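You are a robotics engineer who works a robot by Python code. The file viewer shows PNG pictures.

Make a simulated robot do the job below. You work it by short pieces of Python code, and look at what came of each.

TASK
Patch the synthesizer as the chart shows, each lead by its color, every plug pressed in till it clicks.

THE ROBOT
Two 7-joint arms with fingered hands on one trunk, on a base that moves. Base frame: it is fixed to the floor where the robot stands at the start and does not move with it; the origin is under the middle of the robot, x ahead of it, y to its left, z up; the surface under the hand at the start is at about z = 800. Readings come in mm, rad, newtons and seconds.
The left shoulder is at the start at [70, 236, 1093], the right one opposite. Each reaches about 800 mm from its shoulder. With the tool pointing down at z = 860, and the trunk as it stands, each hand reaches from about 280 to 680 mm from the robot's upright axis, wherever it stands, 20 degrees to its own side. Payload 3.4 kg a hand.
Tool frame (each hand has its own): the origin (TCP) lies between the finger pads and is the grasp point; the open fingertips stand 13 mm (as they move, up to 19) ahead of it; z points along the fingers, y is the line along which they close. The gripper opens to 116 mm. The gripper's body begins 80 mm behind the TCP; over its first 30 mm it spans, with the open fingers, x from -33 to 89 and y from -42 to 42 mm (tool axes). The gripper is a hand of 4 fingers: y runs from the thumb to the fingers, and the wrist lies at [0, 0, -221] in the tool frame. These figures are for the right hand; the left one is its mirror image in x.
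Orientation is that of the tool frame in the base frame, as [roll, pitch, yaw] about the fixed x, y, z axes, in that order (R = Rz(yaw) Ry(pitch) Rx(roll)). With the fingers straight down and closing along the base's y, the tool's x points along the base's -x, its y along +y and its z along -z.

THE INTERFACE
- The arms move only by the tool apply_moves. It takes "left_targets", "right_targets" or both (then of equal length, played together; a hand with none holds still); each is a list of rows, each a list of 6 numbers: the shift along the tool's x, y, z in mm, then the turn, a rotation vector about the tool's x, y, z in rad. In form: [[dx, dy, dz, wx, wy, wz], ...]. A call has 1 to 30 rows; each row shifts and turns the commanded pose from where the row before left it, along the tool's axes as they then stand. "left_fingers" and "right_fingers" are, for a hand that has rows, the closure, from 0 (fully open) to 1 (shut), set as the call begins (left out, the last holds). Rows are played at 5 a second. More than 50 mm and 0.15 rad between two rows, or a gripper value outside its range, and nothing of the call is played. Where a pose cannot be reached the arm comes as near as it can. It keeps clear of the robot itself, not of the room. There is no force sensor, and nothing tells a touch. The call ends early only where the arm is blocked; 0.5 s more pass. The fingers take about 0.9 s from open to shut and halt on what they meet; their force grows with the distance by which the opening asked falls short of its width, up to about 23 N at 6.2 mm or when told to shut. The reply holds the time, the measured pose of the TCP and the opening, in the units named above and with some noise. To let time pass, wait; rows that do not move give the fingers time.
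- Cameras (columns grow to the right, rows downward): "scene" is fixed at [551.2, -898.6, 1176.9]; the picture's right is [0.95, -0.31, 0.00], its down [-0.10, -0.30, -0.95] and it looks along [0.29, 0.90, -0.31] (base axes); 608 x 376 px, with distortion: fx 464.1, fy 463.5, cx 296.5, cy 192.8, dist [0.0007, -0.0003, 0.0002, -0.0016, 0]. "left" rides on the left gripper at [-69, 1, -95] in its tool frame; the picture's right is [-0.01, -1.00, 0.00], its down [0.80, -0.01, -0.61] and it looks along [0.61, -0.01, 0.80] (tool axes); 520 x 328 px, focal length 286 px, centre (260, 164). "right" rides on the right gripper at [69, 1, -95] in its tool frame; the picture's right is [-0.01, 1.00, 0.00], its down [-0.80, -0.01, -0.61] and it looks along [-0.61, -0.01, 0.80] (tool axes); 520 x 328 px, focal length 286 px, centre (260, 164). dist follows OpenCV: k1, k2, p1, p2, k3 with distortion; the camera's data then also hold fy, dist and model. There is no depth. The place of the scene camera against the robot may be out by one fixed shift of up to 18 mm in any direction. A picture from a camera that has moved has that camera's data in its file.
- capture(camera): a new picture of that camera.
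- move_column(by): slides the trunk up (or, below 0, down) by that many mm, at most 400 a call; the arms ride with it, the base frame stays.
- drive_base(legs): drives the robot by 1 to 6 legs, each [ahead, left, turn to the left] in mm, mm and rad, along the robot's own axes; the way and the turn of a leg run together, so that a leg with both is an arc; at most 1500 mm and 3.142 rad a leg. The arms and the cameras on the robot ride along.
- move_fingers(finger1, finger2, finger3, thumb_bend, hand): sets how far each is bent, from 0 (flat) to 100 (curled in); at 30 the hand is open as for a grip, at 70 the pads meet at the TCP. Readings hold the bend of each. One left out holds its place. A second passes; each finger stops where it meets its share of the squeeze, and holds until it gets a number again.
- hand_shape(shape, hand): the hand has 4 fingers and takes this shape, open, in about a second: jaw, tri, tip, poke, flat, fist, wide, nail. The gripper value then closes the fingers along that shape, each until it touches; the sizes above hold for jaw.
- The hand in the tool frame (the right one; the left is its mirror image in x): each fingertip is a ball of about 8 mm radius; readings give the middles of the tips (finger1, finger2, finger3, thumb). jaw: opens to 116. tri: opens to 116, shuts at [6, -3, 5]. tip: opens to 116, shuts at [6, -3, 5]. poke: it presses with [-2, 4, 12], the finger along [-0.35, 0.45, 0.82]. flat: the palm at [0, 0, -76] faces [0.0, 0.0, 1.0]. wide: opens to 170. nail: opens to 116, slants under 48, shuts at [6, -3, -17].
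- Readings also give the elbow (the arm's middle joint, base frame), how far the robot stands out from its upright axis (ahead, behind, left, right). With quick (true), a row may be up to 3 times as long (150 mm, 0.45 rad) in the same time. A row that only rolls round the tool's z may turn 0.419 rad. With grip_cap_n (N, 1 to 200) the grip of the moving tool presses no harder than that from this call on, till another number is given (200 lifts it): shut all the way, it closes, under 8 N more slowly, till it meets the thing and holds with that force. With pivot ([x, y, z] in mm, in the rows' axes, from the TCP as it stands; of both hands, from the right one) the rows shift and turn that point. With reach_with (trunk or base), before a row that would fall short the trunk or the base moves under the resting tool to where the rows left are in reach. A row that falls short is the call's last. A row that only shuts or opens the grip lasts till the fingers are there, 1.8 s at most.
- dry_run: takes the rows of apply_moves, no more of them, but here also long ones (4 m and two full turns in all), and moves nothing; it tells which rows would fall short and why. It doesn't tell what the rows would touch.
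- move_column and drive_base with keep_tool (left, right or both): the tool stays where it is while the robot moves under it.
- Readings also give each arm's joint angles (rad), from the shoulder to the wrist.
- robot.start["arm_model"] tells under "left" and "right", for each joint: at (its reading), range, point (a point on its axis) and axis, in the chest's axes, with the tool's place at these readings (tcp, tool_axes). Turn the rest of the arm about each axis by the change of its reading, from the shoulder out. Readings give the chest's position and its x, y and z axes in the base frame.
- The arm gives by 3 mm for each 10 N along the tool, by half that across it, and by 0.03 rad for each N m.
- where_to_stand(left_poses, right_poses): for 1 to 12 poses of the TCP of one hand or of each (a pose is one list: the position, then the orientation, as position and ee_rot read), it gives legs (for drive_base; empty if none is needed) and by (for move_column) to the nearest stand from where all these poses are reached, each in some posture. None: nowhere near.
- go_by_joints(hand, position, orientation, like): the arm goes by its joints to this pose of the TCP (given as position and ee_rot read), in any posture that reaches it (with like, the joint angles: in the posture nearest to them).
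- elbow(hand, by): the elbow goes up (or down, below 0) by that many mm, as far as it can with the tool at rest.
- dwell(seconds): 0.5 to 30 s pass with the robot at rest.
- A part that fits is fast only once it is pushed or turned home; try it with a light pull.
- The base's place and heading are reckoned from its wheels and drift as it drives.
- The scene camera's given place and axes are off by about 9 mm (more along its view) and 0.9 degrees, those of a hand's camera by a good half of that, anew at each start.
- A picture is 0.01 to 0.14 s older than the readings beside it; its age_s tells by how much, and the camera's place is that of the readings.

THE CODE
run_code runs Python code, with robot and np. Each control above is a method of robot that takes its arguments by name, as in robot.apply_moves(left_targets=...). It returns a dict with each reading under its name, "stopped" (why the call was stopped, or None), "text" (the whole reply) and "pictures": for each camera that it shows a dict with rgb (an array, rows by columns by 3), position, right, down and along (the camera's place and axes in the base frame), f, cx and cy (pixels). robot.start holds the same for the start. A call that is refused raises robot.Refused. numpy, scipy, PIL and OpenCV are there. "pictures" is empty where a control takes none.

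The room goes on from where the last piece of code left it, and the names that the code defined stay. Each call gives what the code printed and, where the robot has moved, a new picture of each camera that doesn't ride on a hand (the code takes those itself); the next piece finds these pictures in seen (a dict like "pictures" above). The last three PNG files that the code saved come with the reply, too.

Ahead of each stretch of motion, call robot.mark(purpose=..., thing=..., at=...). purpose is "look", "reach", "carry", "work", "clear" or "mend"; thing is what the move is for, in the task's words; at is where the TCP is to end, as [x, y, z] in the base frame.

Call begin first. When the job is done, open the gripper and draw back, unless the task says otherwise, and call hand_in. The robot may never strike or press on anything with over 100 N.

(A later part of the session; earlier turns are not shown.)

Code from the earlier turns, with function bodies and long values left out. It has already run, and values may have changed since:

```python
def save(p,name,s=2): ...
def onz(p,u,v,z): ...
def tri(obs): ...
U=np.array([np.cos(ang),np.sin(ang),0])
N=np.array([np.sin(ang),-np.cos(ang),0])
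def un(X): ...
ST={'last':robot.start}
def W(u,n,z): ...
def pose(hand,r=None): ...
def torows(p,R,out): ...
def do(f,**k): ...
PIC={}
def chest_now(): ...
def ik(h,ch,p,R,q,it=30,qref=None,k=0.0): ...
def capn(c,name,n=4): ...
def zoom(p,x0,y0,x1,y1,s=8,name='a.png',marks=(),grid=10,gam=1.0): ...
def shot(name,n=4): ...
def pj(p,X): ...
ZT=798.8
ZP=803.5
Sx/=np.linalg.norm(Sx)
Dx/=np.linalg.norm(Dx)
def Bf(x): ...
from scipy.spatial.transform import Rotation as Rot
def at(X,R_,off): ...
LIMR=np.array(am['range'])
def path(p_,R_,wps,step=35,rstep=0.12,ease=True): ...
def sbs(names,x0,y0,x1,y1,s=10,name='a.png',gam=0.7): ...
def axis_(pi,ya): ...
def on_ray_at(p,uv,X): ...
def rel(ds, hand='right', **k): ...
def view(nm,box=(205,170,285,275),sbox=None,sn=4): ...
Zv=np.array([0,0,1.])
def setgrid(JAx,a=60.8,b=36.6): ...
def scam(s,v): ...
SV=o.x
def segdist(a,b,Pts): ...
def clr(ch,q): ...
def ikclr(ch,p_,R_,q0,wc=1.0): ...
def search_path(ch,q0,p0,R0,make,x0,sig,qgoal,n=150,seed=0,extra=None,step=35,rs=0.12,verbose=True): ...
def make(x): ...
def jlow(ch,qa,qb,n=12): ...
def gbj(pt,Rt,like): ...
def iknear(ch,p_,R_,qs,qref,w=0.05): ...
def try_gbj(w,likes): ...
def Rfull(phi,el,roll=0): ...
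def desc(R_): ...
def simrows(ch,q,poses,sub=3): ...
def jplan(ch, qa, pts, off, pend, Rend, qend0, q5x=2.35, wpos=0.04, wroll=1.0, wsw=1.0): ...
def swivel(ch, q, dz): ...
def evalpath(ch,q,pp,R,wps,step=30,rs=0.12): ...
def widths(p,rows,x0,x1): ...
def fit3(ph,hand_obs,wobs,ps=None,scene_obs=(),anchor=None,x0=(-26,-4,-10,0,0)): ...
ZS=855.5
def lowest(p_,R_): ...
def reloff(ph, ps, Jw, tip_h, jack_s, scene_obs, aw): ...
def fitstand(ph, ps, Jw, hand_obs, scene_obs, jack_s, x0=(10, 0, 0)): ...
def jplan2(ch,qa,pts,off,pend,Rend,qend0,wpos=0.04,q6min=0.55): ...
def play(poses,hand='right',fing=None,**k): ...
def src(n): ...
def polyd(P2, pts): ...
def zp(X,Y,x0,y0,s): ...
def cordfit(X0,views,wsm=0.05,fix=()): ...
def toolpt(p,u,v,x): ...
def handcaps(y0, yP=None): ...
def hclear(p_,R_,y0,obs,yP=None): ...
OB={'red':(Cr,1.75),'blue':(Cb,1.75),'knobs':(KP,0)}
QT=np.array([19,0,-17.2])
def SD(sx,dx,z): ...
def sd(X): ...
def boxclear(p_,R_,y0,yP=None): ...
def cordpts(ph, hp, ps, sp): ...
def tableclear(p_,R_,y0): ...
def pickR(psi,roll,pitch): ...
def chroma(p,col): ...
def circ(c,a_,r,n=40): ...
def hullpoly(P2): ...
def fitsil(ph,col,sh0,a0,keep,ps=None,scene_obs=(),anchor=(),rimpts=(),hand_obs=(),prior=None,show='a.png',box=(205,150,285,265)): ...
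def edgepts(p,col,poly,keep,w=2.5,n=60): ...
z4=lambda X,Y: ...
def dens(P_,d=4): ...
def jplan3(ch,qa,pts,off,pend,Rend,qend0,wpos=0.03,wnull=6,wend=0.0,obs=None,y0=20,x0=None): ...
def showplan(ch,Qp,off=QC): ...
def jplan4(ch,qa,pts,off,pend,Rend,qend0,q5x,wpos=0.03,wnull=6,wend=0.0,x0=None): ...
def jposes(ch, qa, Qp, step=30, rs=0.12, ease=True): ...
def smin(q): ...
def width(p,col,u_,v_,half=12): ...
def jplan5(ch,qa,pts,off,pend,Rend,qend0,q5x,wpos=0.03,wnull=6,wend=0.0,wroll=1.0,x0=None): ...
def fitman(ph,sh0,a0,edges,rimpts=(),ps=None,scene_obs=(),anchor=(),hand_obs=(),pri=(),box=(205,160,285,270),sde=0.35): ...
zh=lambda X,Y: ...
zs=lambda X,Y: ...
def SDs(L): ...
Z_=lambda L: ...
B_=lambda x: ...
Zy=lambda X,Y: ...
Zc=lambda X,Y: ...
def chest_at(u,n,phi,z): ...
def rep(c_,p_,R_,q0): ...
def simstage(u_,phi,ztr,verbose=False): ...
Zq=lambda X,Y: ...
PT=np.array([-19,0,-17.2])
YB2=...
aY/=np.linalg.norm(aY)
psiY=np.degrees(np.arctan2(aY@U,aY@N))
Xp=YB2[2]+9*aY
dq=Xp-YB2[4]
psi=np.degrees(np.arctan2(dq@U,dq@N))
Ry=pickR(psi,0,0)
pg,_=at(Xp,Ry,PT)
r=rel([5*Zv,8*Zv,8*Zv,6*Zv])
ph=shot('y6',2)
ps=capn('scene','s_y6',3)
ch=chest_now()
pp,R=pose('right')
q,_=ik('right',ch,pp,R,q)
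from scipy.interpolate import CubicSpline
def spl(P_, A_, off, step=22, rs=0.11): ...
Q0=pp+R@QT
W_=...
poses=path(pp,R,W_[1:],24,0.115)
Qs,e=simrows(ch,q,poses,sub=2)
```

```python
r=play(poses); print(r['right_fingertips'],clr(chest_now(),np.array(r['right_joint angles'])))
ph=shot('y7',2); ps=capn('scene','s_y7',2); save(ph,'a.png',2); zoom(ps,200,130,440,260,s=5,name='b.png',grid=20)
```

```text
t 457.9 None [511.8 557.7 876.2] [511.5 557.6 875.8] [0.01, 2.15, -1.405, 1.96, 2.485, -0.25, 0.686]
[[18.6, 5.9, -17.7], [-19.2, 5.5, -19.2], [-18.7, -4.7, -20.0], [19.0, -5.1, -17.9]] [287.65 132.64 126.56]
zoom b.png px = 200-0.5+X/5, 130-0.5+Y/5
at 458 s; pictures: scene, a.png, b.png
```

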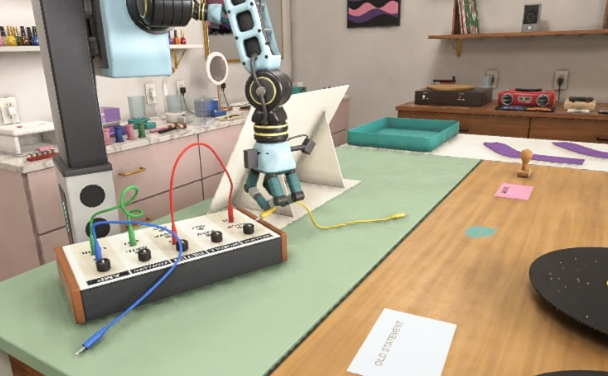

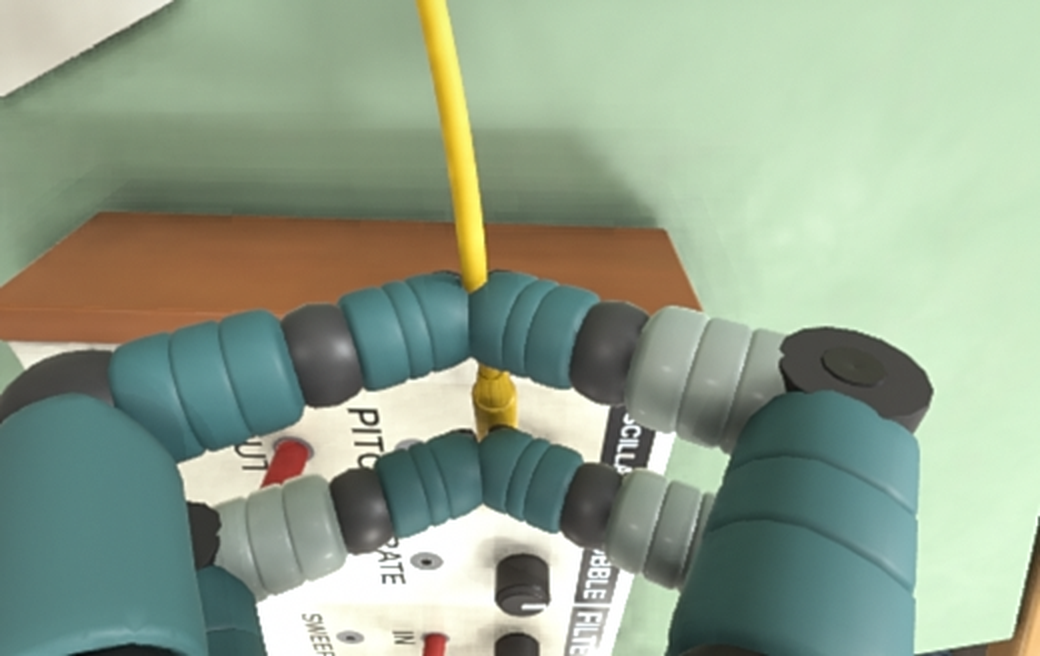

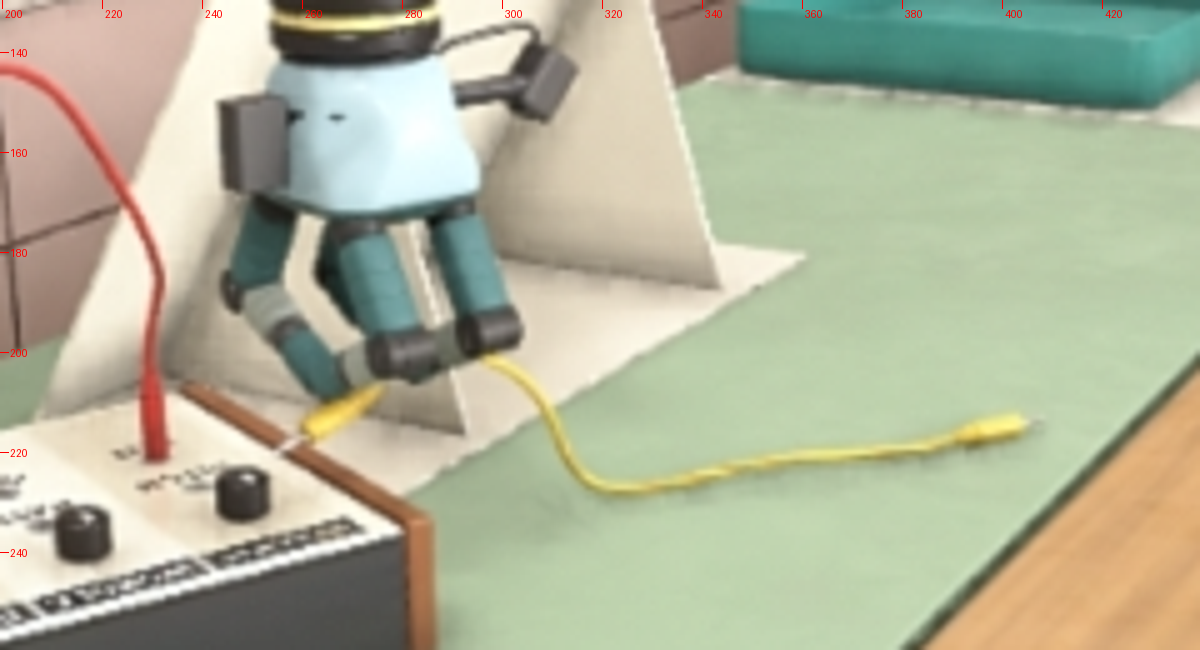

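```python
ph=shot('y7',3); ps=capn('scene','s_y7',5); psc=scam(ps,SV)
zoom(ph,130,140,310,330,s=5,name='a.png',grid=10); zoom(ps,220,185,320,245,s=11,name='b.png',grid=5)
print('oout',sd(onz(ph,148,225.5,ZS)),'rate',sd(onz(ph,213.5,280.5,ZS)),'sweep',sd(onz(ph,175,318.5,ZS)),'wob knob top',sd(onz(ph,261.5,298.5,873)))
print('cheek outer',sd(onz(ph,60,155.7,ZS+2.5)),'inner',sd(onz(ph,30,171.5,ZS+2.5)),'foot',sd(onz(ph,50,106,ZT)),sd(onz(ph,332,115,ZT)))
pp,R=pose('right'); print('Q',sd(pp+R@QT),'P',sd(pp+R@PT))
```

```text
zoom a.png px = 130-0.5+X/5, 140-0.5+Y/5
zoom b.png px = 220-0.5+X/11, 185-0.5+Y/11
oout [ -49.6 -111.5  855.5] rate [-110.9  -74.9  855.5] sweep [-174.5 -112.   855.5] wob knob top [-102.   -39.7  873. ]
cheek outer [   3.9 -142.7  858. ] inner [  -6.8 -161.6  858. ] foot [  -0.9 -182.6  798.8] [  0.4   3.5 798.8]
Q [ 33.3 -56.1 893.4] P [ -4.6 -54.2 893.4]
at 458 s; pictures: a.png, b.png
```

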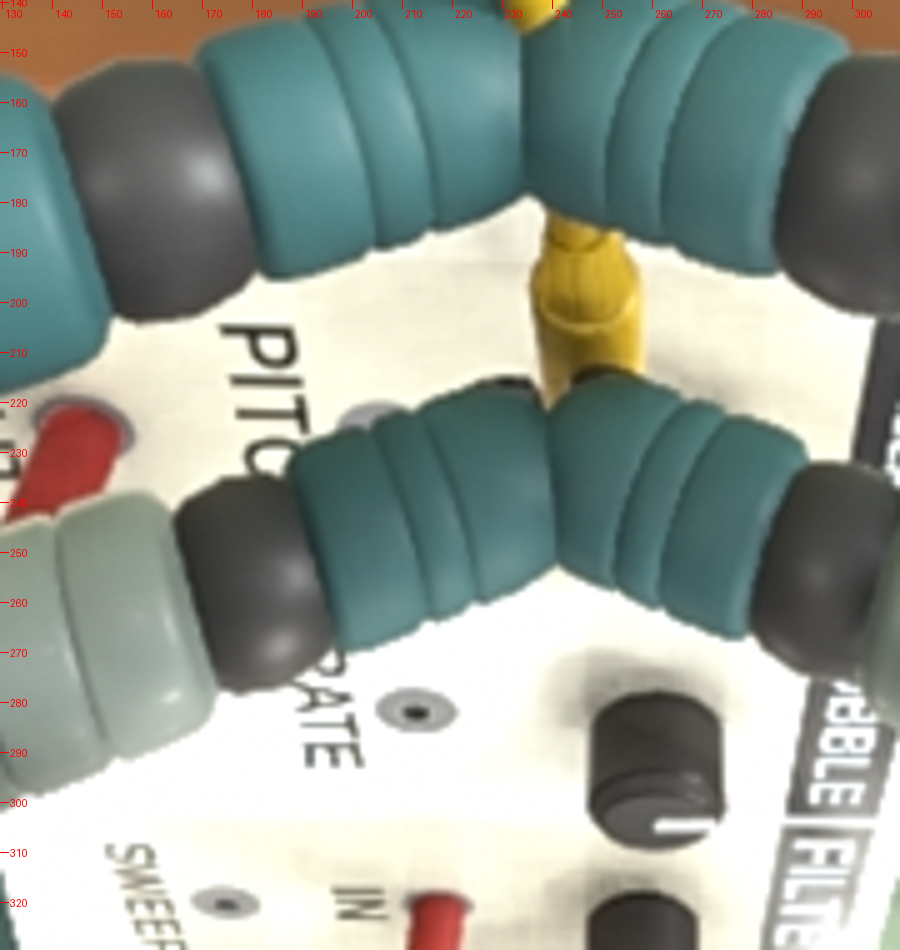

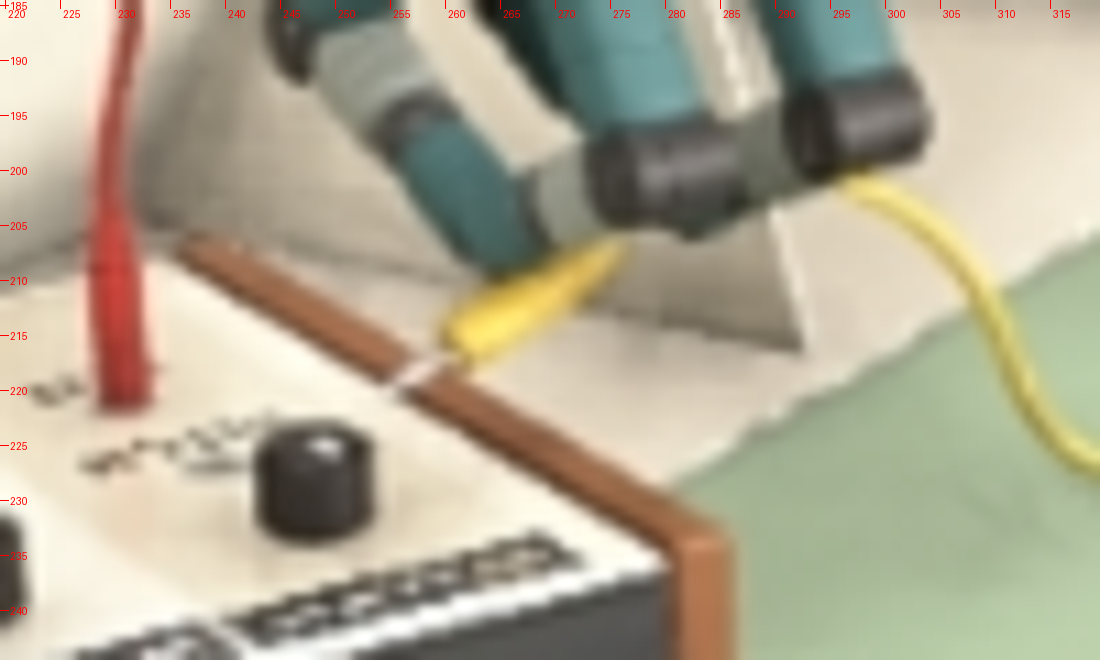

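```python
Jo_h=onz(ph,147.5,225,ZS); off2=np.array([230.6,220.8])-pj(psc,Jo_h); print(off2)
for nm,a,b in [('sh',(246.7,197),(271,210.4)),('rel',(244.5,184.5),(275.3,207.3))]:
    X,e=tri([(ph,*a),(psc,*(np.array(b)-off2))]); print(nm,sd(X),e,(ph['R'].T@(X-ph['t'])).round(1))
c,w=width(ph,'yellow',247,199,half=15); print(c,w,9.5*286/w)
edges=[zp(X,Y,130,140,5) for X,Y in [(530,285),(533,320),(538,370),(643,285),(644,320),(644,360)]]
rim=[zp(X,Y,130,140,5) for X,Y in [(550,320),(588,331),(625,320)]]
sh,aT=fitman(ph,[-8,3,0],axis_(0.45,0.05),edges,rimpts=rim,ps=psc,scene_obs=[(0,(271,210.4),0.7),(24,(260.8,216),0.7),(38,(254.7,220.3),0.8)],anchor=[(Jo_h,(230.6,220.8),1.0)],hand_obs=[(-10,(244.5,184),1.0)])
print('tip world',sd(B_(sh+38*aT)),'shoulder',sd(B_(sh)))
ch=chest_now(); q=np.array(ST['last']['right_joint angles']); pp,R=pose('right'); q,_=ik('right',ch,pp,R,q)
Rx=pickR(-116,0,-22); tg=at(SD(21,-60,867),Rx,QT)
poses=path(pp,R,[tg],10,0.08); Qs,e=simrows(ch,q,poses); print(e,Qs.round(2),clr(ch,Qs[-1]))
print(hclear(tg[0]-6*Zv+5*Sx,Rx,16,{k:OB[k] for k in ('red','knobs')}),boxclear(tg[0]-6*Zv+7*Sx,Rx,16))
```

```text
[ 3.03 -0.01]
sh [  3.9 -51.4 882.6] [array([ 0.1, -0.1]), array([-0. , -0.1])] [-10.    3.4  -6. ]
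rel [ 13.8 -52.5 885.9] [array([-0.3,  0.4]), array([0.1, 0. ])] [-0.2  2.8 -9.4]
247.29999999999913 22.199999999998738 122.38738738739434
res [ 0.4 -0.4 -1.3 -0.1 -0.6 -0.6  0.6  0.6 -0.4  1.3 -0.9  1.  -0.6 -0.2  0.4 -0.7 -0.4 -0.3  0.7]
sh [-7.9  3.5 -7.7] pitch 16.0+-2.3 yaw -0.3 off [2.7 0.7] tip [-44.4   3.3   2.8] z at P -4.5 at Q -15.4 world axis (Sx,Dx) [-55.1   2.5]
tip world [-30.5 -49.8 873.9] shoulder [  6.  -51.4 884.2]
7.468104129242704e-05 [[-0.09  2.15 -1.33  1.96  2.47 -0.26  0.75]
 [-0.24  2.15 -1.2   1.94  2.44 -0.28  0.86]
 [-0.38  2.16 -1.09  1.92  2.42 -0.32  0.95]
 [-0.51  2.16 -0.99  1.89  2.4  -0.38  1.04]
 [-0.61  2.16 -0.89  1.85  2.38 -0.44  1.11]
 [-0.66  2.16 -0.85  1.83  2.37 -0.47  1.14]] [266.88 117.51 120.03]
{'red': (np.float64(23.5), 'P-p'), 'knobs': (np.float64(17.0), 'P+d')} (np.float64(6.2), 'P+n')
at 458 s; pictures: none, as the robot has not moved
```

```python
tg=at(SD(21,-61,869),Rx,QT)
robot.mark(purpose='carry',thing='plug of the yellow lead, rested on the panel edge for a deeper hold',at=[float(x) for x in tg[0]])
r=play(path(pp,R,[tg],10,0.085)); print(r['right_fingertips'])
ph=shot('y8',3); ps=capn('scene','s_y8',4); psc=scam(ps,SV)
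save(ph,'a.png',2); zoom(ps,220,185,320,245,s=11,name='b.png',grid=5)
pp,R=pose('right'); print('Q',sd(pp+R@QT),'P',sd(pp+R@PT))
```

```text
t 459.6 None [497.5 544.5 860.7] [498.7 544.7 860.2] [-0.623, 2.162, -0.88, 1.847, 2.349, -0.469, 1.152]
[[18.6, 5.9, -17.7], [-19.2, 5.5, -19.2], [-18.7, -4.7, -20.0], [19.0, -5.1, -17.9]]
zoom b.png px = 220-0.5+X/11, 185-0.5+Y/11
Q [ 19.8 -60.5 869.6] P [-15.5 -61.5 883.7]
at 460 s; pictures: scene, a.png, b.png
```

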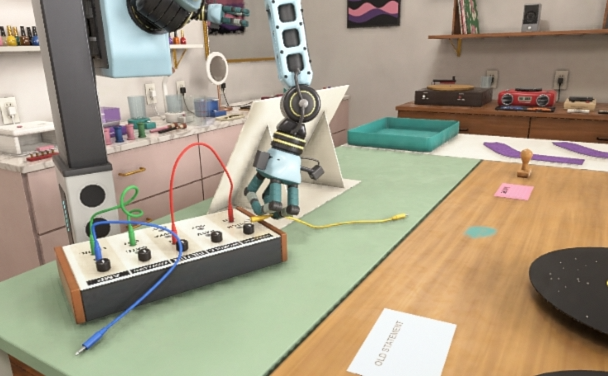

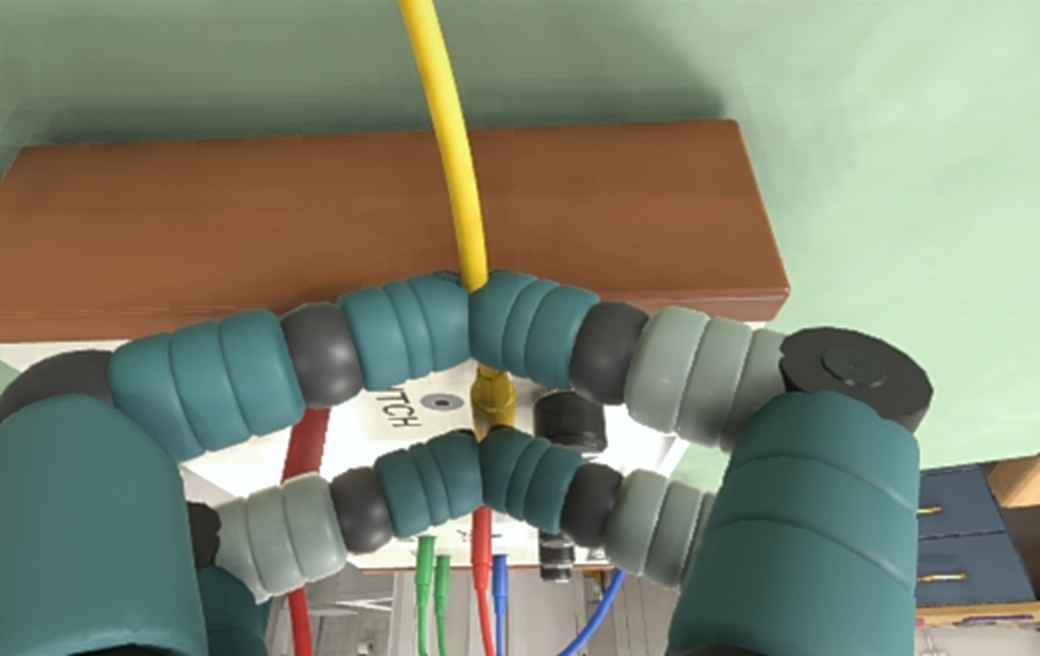

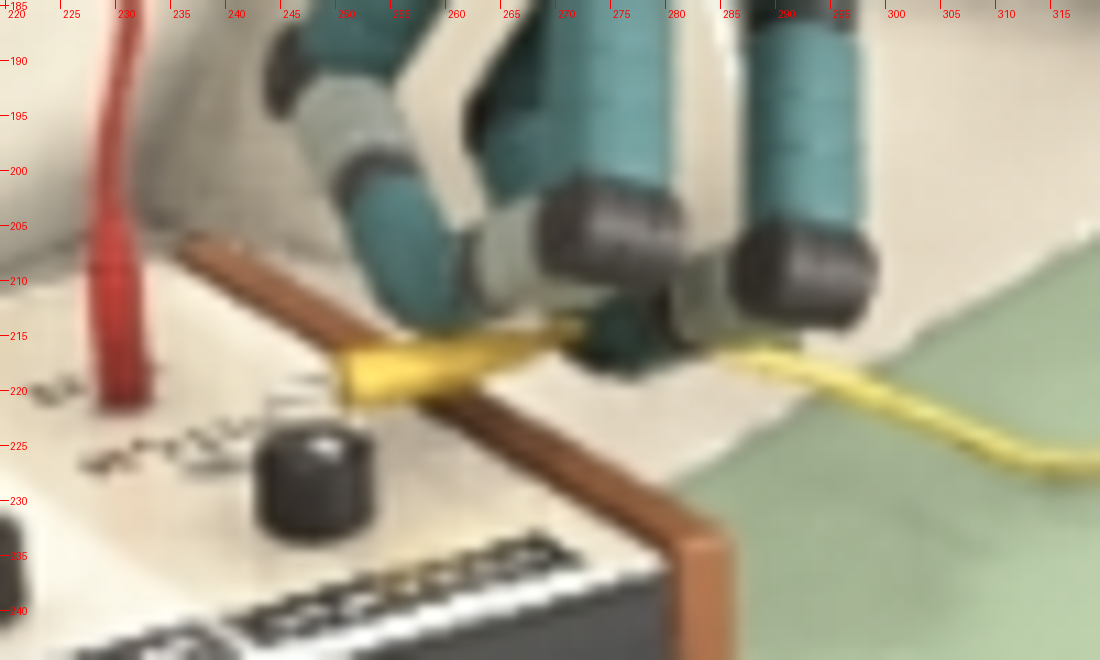

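```python
p7=PIC['y7']
X,e=tri([(ph,369,60.3),(p7,332.3,115)]); print('foot corner',sd(X),e)
X,e=tri([(ph,220.8,201.2),(psc,*(np.array([239,227])-off2))]); print('pitch jack',sd(X),e)
for z_ in (853,855.5,858,860): print(z_,'jack',sd(onz(ph,220.8,201.2,z_)),'cheek outer',sd(onz(ph,394.5,145,z_+2.5)),sd(onz(ph,60,155.5,z_+2.5)),'y7',sd(onz(p7,60,155.7,z_+2.5)),'inner',sd(onz(ph,30,171,z_+2.5)))
for nm,a,b in [('sh',(246.7,199),(262.5,217.3))]:
    X,e=tri([(ph,*a),(psc,*(np.array(b)-off2))]); print(nm,sd(X),e,(ph['R'].T@(X-ph['t'])).round(1))
print([sd(B_(sh+L*aT)) for L in (-10,0,24,38)],[ (pj(psc,B_(sh+L*aT))+off2).round(1) for L in (-10,0,24,38)])
zoom(ph,190,160,310,240,s=9,name='a.png',grid=5,gam=0.8)
```

```text
foot corner [  3.2   2.7 803.8] [array([-1.2,  0.4]), array([ 0.8, -0.2])]
pitch jack [-49.2 -75.7 855.1] [array([-0.,  0.]), array([ 0., -0.])]
853 jack [-54.2 -76.5 853. ] cheek outer [  4.7   2.4 855.5] [   3.6 -134.8  855.5] y7 [   2.  -144.8  855.5] inner [  -8.6 -156.3  855.5]
855.5 jack [-48.3 -75.5 855.5] cheek outer [  8.5   0.3 858. ] [   7.4 -131.5  858. ] y7 [   3.9 -142.7  858. ] inner [  -4.3 -152.2  858. ]
858 jack [-42.4 -74.5 858. ] cheek outer [ 12.2  -1.7 860.5] [  11.2 -128.2  860.5] y7 [   5.8 -140.7  860.5] inner [   0.  -148.   860.5]
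860 jack [-37.8 -73.7 860. ] cheek outer [ 15.3  -3.4 862.5] [  14.3 -125.5  862.5] y7 [   7.3 -139.   862.5] inner [   3.5 -144.7  862.5]
sh [-10.4 -58.  870.7] [array([ 0.3, -0.5]), array([-0.1, -0.1])] [-10.    3.5  -7. ]
[array([  1.7, -57.6, 869.5]), array([ -8.2, -58. , 870.5]), array([-32.1, -58.7, 873. ]), array([-46. , -59.2, 874.4])] [array([268.5, 216.4]), array([263.6, 217. ]), array([251.3, 218.4]), array([244.1, 219.3])]
zoom a.png px = 190-0.5+X/9, 160-0.5+Y/9
at 460 s; pictures: a.png
```

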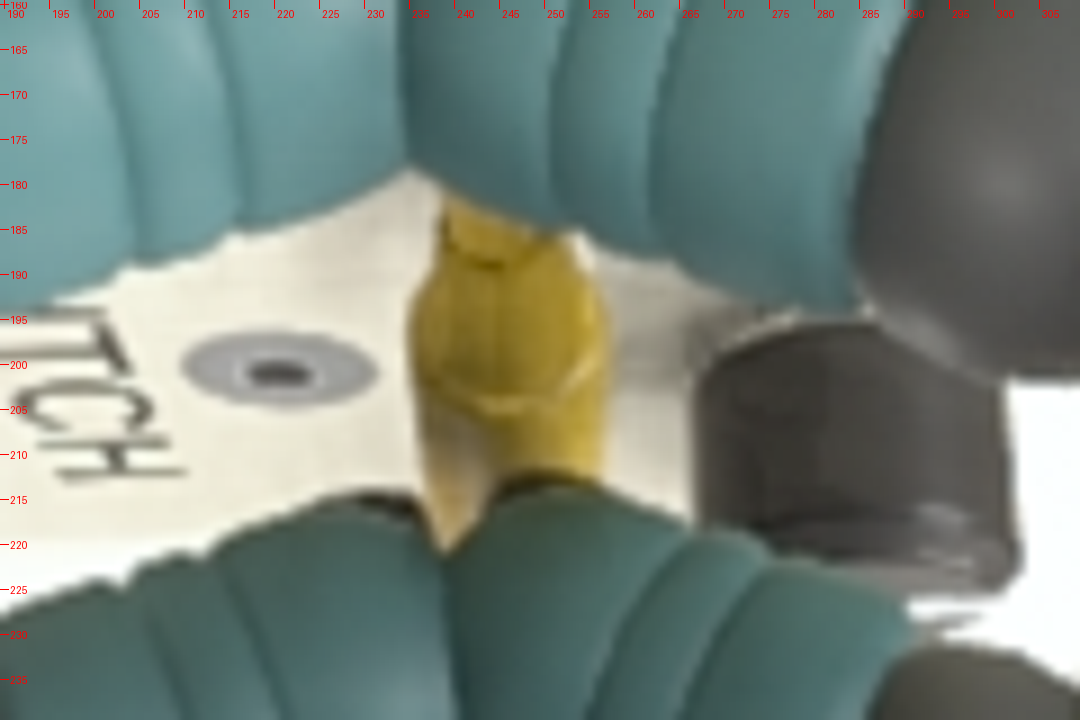

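```python
r=rel([-4*Zv+1*Sx-0.5*Dx,-4.5*Zv+0.7*Sx])
ph=shot('y9',1); ps=capn('scene','s_y9',2)
r=do(robot.apply_moves,right_targets=[[0,0,0,0,0,0]],right_fingers=0.87,grip_cap_n=10); print(r['t'],r['right_fingertips'])
ph=shot('y10',3); ps=capn('scene','s_y10',4); psc=scam(ps,SV)
pp,R=pose('right'); print('Q',sd(pp+R@QT),'P',sd(pp+R@PT))
zoom(ph,160,80,320,260,s=5,name='a.png',grid=10,marks=[tuple(pj(ph,B_(QT)))]); sbs(['s_y9','s_y10'],235,195,310,240,s=9,name='b.png',gam=1)
```

```text
t 460.5 None un [500.1 545.7 851.7] tips [[18.6, 5.9, -17.7], [-19.2, 5.5, -19.2], [-18.7, -4.7, -20.0], [19.0, -5.1, -17.9]]
461.5 [[18.1, 16.0, -18.7], [-19.3, 15.4, -17.5], [-18.3, -14.7, -17.4], [18.3, -16.5, -18.1]]
Q [ 22.7 -60.9 860.5] P [-12.6 -61.8 874.6]
zoom a.png px = 160-0.5+X/5, 80-0.5+Y/5
at 462 s; pictures: scene, a.png, b.png
```

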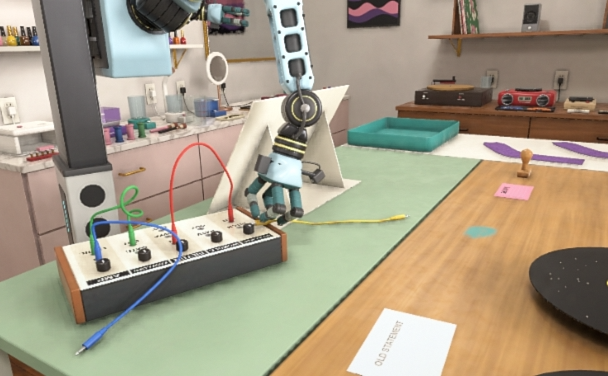

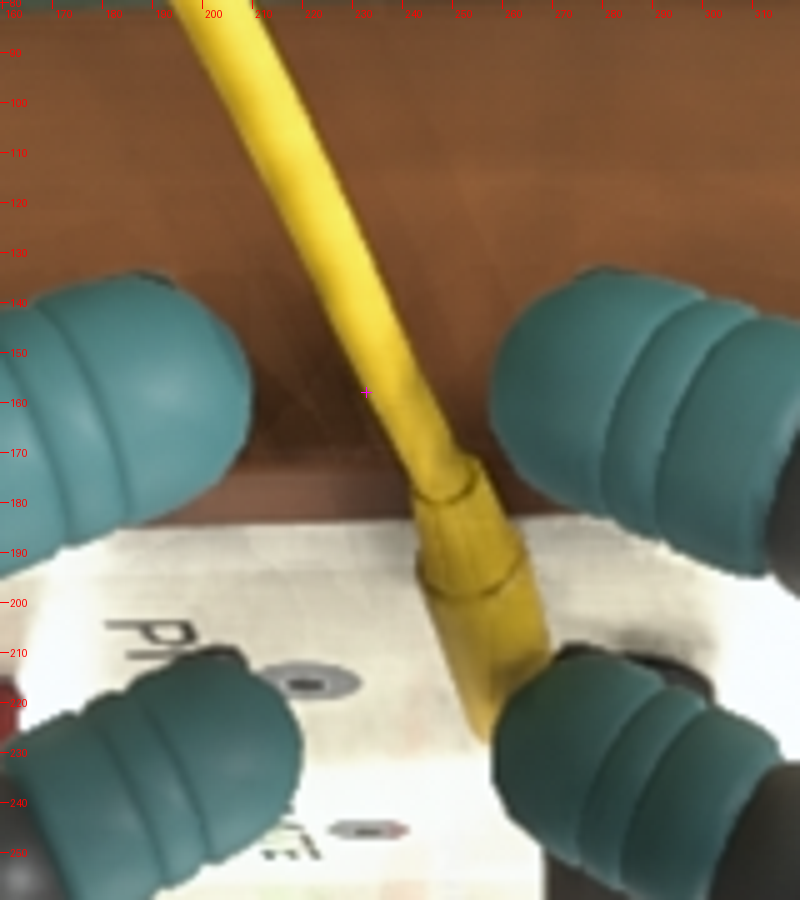

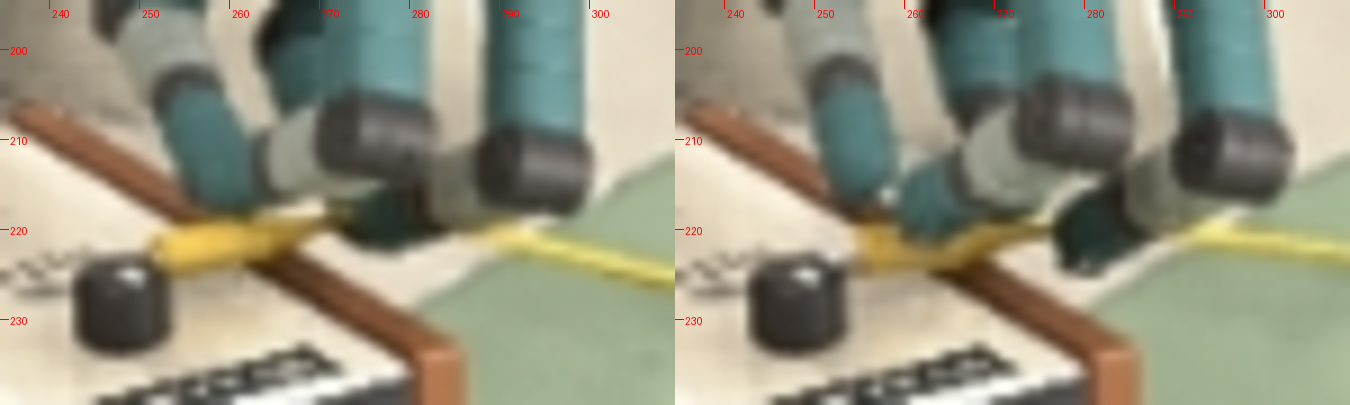

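```python
ph=shot('y10',4)
cs=[];
for v_ in (90,100,110,120,130,140,150,160,166):
    u_=np.interp(v_,[80,120,160,170],[203,222,240,245]); c,w=width(ph,'yellow',int(round(u_)),v_,half=17); cs.append((v_,c,w))
cs=np.array(cs); sl=np.gradient(cs[:,1],cs[:,0])
for (v_,c,w),s_ in zip(cs,sl):
    wt=w/np.sqrt(1+s_**2); d=3.8*286/wt
    Xc=ph['position']+d*(ph['along']+ph['right']*(c-ph['cx'])/286+ph['down']*(v_-ph['cy'])/286); print(v_,round(c,1),round(wt,1),(ph['R'].T@(Xc-ph['t'])).round(1),sd(Xc))
Zt=lambda L:[zp(X,Y,160,80,5) for X,Y in L]
sh,aT=fitman(ph,[-6,7,-8],axis_(0.2,0.15),Zt([(416,570),(430,620),(455,680),(472,722),(527,552),(538,595),(550,640)]),rimpts=Zt([(440,594),(475,595),(510,577)]),ps=psc,scene_obs=[(24,(254.5,222.2),1.0),(0,(266,221.3),1.0)],anchor=[(Jo_h,(230.6,220.8),1.0)],hand_obs=[(-10,zp(446,478,160,80,5),0.7)])
print([sd(B_(sh+L*aT)) for L in (-10,0,24,38)])
```

```text
90.0 207.2 14.3 [ 45.1  -4.8 -22. ] [ 49.  -64.8 855.7]
100.0 212.3 13.9 [ 42.   -3.9 -21.5] [ 45.9 -63.9 856.4]
110.0 217.0 13.8 [ 39.4  -2.7 -22.4] [ 43.9 -62.8 858.2]
120.0 222.0 12.9 [ 34.6  -2.1 -19.3] [ 38.2 -62.3 857.2]
130.0 226.6 12.8 [ 32.1  -0.8 -20.9] [ 36.5 -61.1 859.5]
140.0 231.1 12.3 [ 27.7   0.2 -19.5] [ 31.8 -60.3 859.9]
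150.0 235.3 11.7 [ 22.7   1.1 -17.7] [ 26.5 -59.5 860.1]
160.0 240.4 12.0 [ 21.5   2.8 -21.6] [ 26.8 -57.7 864.2]
166.0 243.7 11.7 [ 18.7   3.8 -21.2] [ 24.1 -56.9 864.8]
res [ 0.8 -1.4  0.3  0.   0.1 -0.  -0.3  0.   0.4  0.1 -0.2 -0.4  0.6  0.6 -0.   0.3 -0.5 -0.9]
sh [-5.6  6.2 -6.2] pitch 11.5+-1.6 yaw 9.0 off [ 2.5 -0.9] tip [-42.4  12.1   1.3] z at P -3.5 at Q -11.2 world axis (Sx,Dx) [-55.9   7.5]
[array([  5.6, -56.5, 858.2]), array([ -4.2, -55.2, 859.9]), array([-27.6, -52. , 864.2]), array([-41.3, -50.2, 866.7])]
at 462 s; pictures: none, as the robot has not moved
```

```python
p5=PIC['y5']
for v_ in (90,110,130,150,170):
    u_=np.interp(v_,[80,130,180],[217,230,237]); c,w=width(p5,'yellow',int(u_),v_,half=14); X=onz(p5,c,v_,ZT+3); d=(X-p5['position'])@p5['along']; print(v_,round(w,1),'dia %.2f'%(w*d/286*0.98),(p5['R'].T@(X-p5['t'])).round(1))
ps=capn('scene','s_y10',8); psc=scam(ps,SV)
tips=np.array(ST['last']['right_fingertips'])
zoom(ps,245,200,315,235,s=16,name='a.png',grid=5,gam=0.8,marks=[tuple(pj(psc,B_(t))+[2.5,-0.9]) for t in tips]+[tuple(pj(psc,B_(QT))+[2.5,-0.9])+((0,255,255),)]+[tuple(pj(psc,B_(sh+L*aT))+[2.5,-0.9])+((255,0,0),) for L in (-27,-10,0,24)])
```

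```text
90 13.8 dia 4.20 [39.8 -3.5 -9.6]
110 13.1 dia 4.17 [32.9 -2.6 -9.6]
130 12.6 dia 4.22 [25.4 -1.6 -9.6]
150 11.8 dia 4.16 [17.  -0.9 -9.6]
170 11.1 dia 4.13 [ 7.7 -0.4 -9.6]
zoom a.png px = 245-0.5+X/16, 200-0.5+Y/16
at 462 s; pictures: a.png
```

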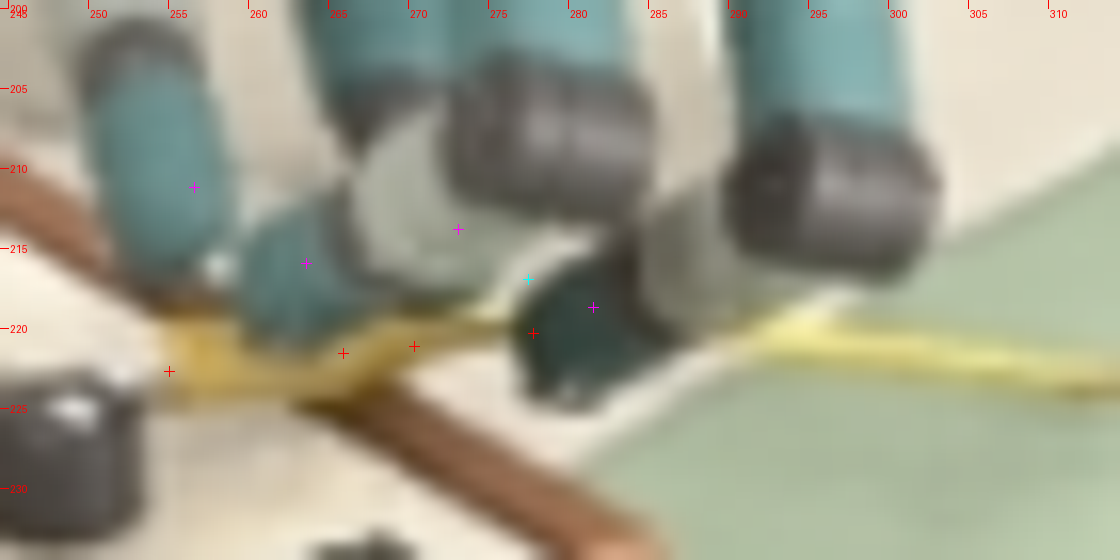

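```python
pp,R=pose('right'); R=ph['R']; pp=ph['t']
Xq=pp+R@np.array([24.5,1.0,-12.8]); aw=R@aT
a_new=axis_(np.radians(19.5),np.radians(1.5))
ax=np.cross(R@a_new,aw); R2=Rot.from_rotvec(ax/np.linalg.norm(ax)*np.arcsin(np.linalg.norm(ax))).as_matrix()@R
tg=at(Xq,R2,QT); print(sd(Xq),'P',sd(tg[0]+R2@PT),un(R2[:,2]).round(2),hclear(tg[0]+5*Sx,R2,16,{k:OB[k] for k in ('red','knobs')}))
pp,R=pose('right')
robot.mark(purpose='reach',thing='cord of the yellow lead behind its plug',at=[float(x) for x in tg[0]])
r=play(path(pp,R,[tg],6,0.08)); print(clr(chest_now(),np.array(r['right_joint angles'])))
ph=shot('y11',4); ps=capn('scene','s_y11',6); psc=scam(ps,SV)
zoom(ph,160,80,320,260,s=5,name='a.png',grid=10,marks=[tuple(pj(ph,B_(QT)))]); zoom(ps,245,200,315,235,s=16,name='b.png',grid=5,gam=0.8,marks=[tuple(pj(psc,B_(QT))+[1.3,1.0])+((0,255,255),)])
def cordT(ph,col,dia,vs,uf,half=16):
    cs=np.array([(v_,*width(ph,col,int(round(uf(v_))),v_,half=half)) for v_ in vs]); sl=np.gradient(cs[:,1],cs[:,0]); out=[]
    for (v_,c,w),s_ in zip(cs,sl):
        d=dia*286/(w/np.sqrt(1+s_**2)); Xc=ph['position']+d*(ph['along']+ph['right']*(c-ph['cx'])/286+ph['down']*(v_-ph['cy'])/286); out.append(ph['R'].T@(Xc-ph['t'])); print(v_,round(c,1),round(w,1),out[-1].round(1))
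    return np.array(out)
```

```text
[ 26.3 -59.6 854.8] P [ -6.5 -56.  873.7] [-0.47 -0.17 -0.87] {'red': (np.float64(27.3), 'P-p'), 'knobs': (np.float64(25.5), 'P+d')}
t 462.9 None [500.8 552.4 849.9] [500.9 550.7 849.3] [-0.826, 2.143, -0.66, 1.756, 2.208, -0.609, 1.225]
[255.11 115.74 126.44]
zoom a.png px = 160-0.5+X/5, 80-0.5+Y/5
zoom b.png px = 245-0.5+X/16, 200-0.5+Y/16
at 463 s; pictures: scene, a.png, b.png
```

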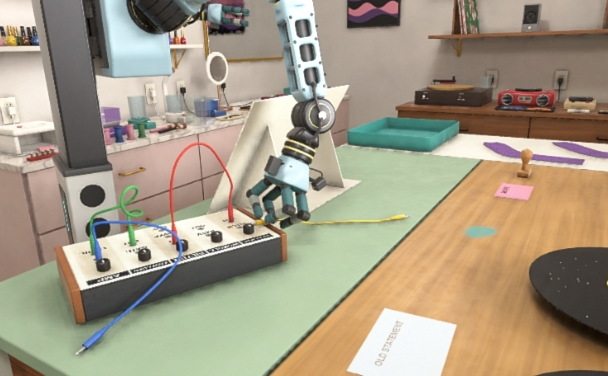

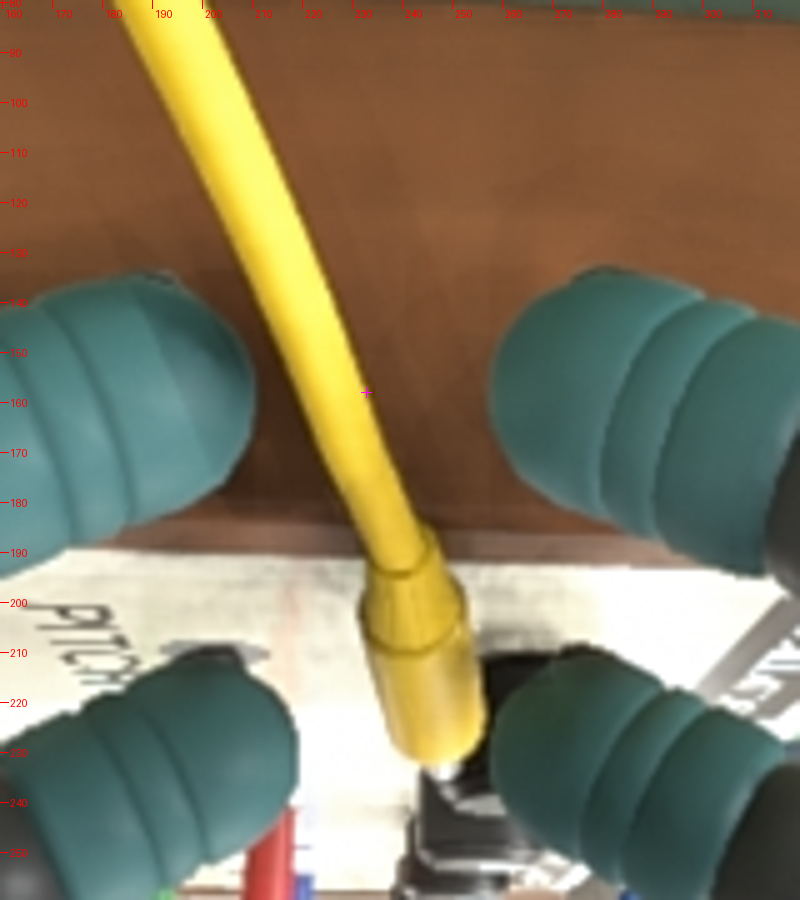

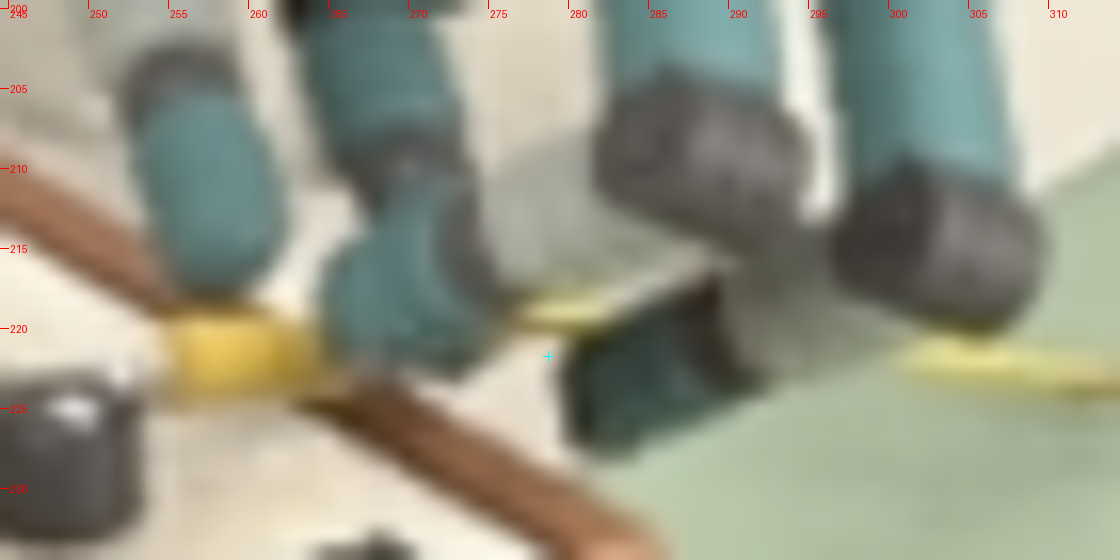

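```python
CT=cordT(ph,'yellow',4.18,(100,110,120,130,140,150,160,170,180),lambda v:np.interp(v,[80,120,160,185],[192,210,227,237]),half=18)
sh2,aT2=fitman(ph,[-11,2,-6],axis_(0.33,0.05),Zt([(360,612),(370,660),(385,715),(397,750),(440,763),(478,745),(486,705),(477,650),(467,605)]),rimpts=Zt([(380,645),(415,654),(450,640)]),ps=psc,scene_obs=[(24,(254.5,222.2),1.0)],anchor=[(Jo_h,(230.6,220.8),1.0)],hand_obs=[(-10,zp(399,553,160,80,5),0.7)])
print([sd(B_(sh2+L*aT2)) for L in (-10,0,24,38)])
p10=PIC['y10']
X,e=tri([(ph,*zp(399,553,160,80,5)),(p10,*zp(446,478,160,80,5))]); print('relief',sd(X),e,(ph['R'].T@(X-ph['t'])).round(1))
```

```text
100.0 201.3 17.8 [ 43.7  -6.1 -25. ]
110.0 206.0 17.2 [ 40.6  -5.3 -24.6]
120.0 210.5 16.6 [ 37.4  -4.5 -24.2]
130.0 214.8 16.1 [ 34.4  -3.6 -24.6]
140.0 218.7 16.1 [ 32.5  -2.4 -26.9]
150.0 222.5 15.3 [ 28.   -1.9 -25.3]
160.0 226.4 14.6 [ 23.   -1.3 -23.6]
170.0 230.4 13.3 [ 14.4  -1.1 -17.8]
180.0 235.0 12.3 [  5.7  -0.3 -13.1]
res [ 0.9 -0.5 -0.9 -1.6  1.3 -0.7 -1.4 -1.   0.8  0.9  0.7  0.3  0.4 -1.5  0.5  0.4 -0.5 -0.4]
sh [-12.2   1.3  -6.2] pitch 16.7+-0.6 yaw 2.9 off [ 2.5 -0.4] tip [-48.6   3.3   4.7] z at P -4.1 at Q -15.5 world axis (Sx,Dx) [-55.1   8.8]
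[array([  4.1, -55.4, 858.7]), array([ -5.6, -53.8, 860.9]), array([-28.6, -50.1, 866.3]), array([-42.1, -48. , 869.4])]
relief [ 11.8 -55.8 861.6] [array([-0.4,  0.2]), array([ 0.5, -0.2])] [  2.6   1.1 -15.4]
at 463 s; pictures: none, as the robot has not moved
```

```python
r=do(robot.apply_moves,right_targets=[[0,-1.2,-2.0,0,0,0]])
ph=shot('y12',3); CT=cordT(ph,'yellow',4.18,(130,140,150,160,170,180),lambda v:np.interp(v,[80,120,160,185],[196,214,229,239]),half=18)
z19=np.polyval(np.polyfit(CT[:,0],CT[:,2],1),19); print('z at Q',z19)
if -20<z19<-15:
    r=do(robot.apply_moves,right_targets=[[0,0,0,0,0,0]],right_fingers=1.0,grip_cap_n=10); print(r['t'],r['right_fingertips'])
ph=shot('y13',2); ps=capn('scene','s_y13',4); psc=scam(ps,SV)
zoom(ph,160,80,320,260,s=5,name='a.png',grid=10); zoom(ps,245,200,315,235,s=16,name='b.png',grid=5,gam=0.8)
```

```text
130.0 221.1 15.1 [ 31.9  -2.5 -20.4]
140.0 225.1 14.4 [ 28.   -1.6 -20. ]
150.0 228.0 14.9 [ 27.4  -0.4 -24.5]
160.0 231.8 13.6 [ 19.3  -0.2 -18.6]
170.0 235.8 12.4 [ 10.5   0.3 -13. ]
180.0 239.9 12.5 [  7.9   1.8 -15.7]
z at Q -18.09466281272539
464.8 [[19.0, 10.0, -16.3], [-18.6, 6.4, -16.4], [-19.1, -5.8, -17.0], [19.5, -7.2, -15.6]]
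zoom a.png px = 160-0.5+X/5, 80-0.5+Y/5
zoom b.png px = 245-0.5+X/16, 200-0.5+Y/16
at 465 s; pictures: scene, a.png, b.png
```

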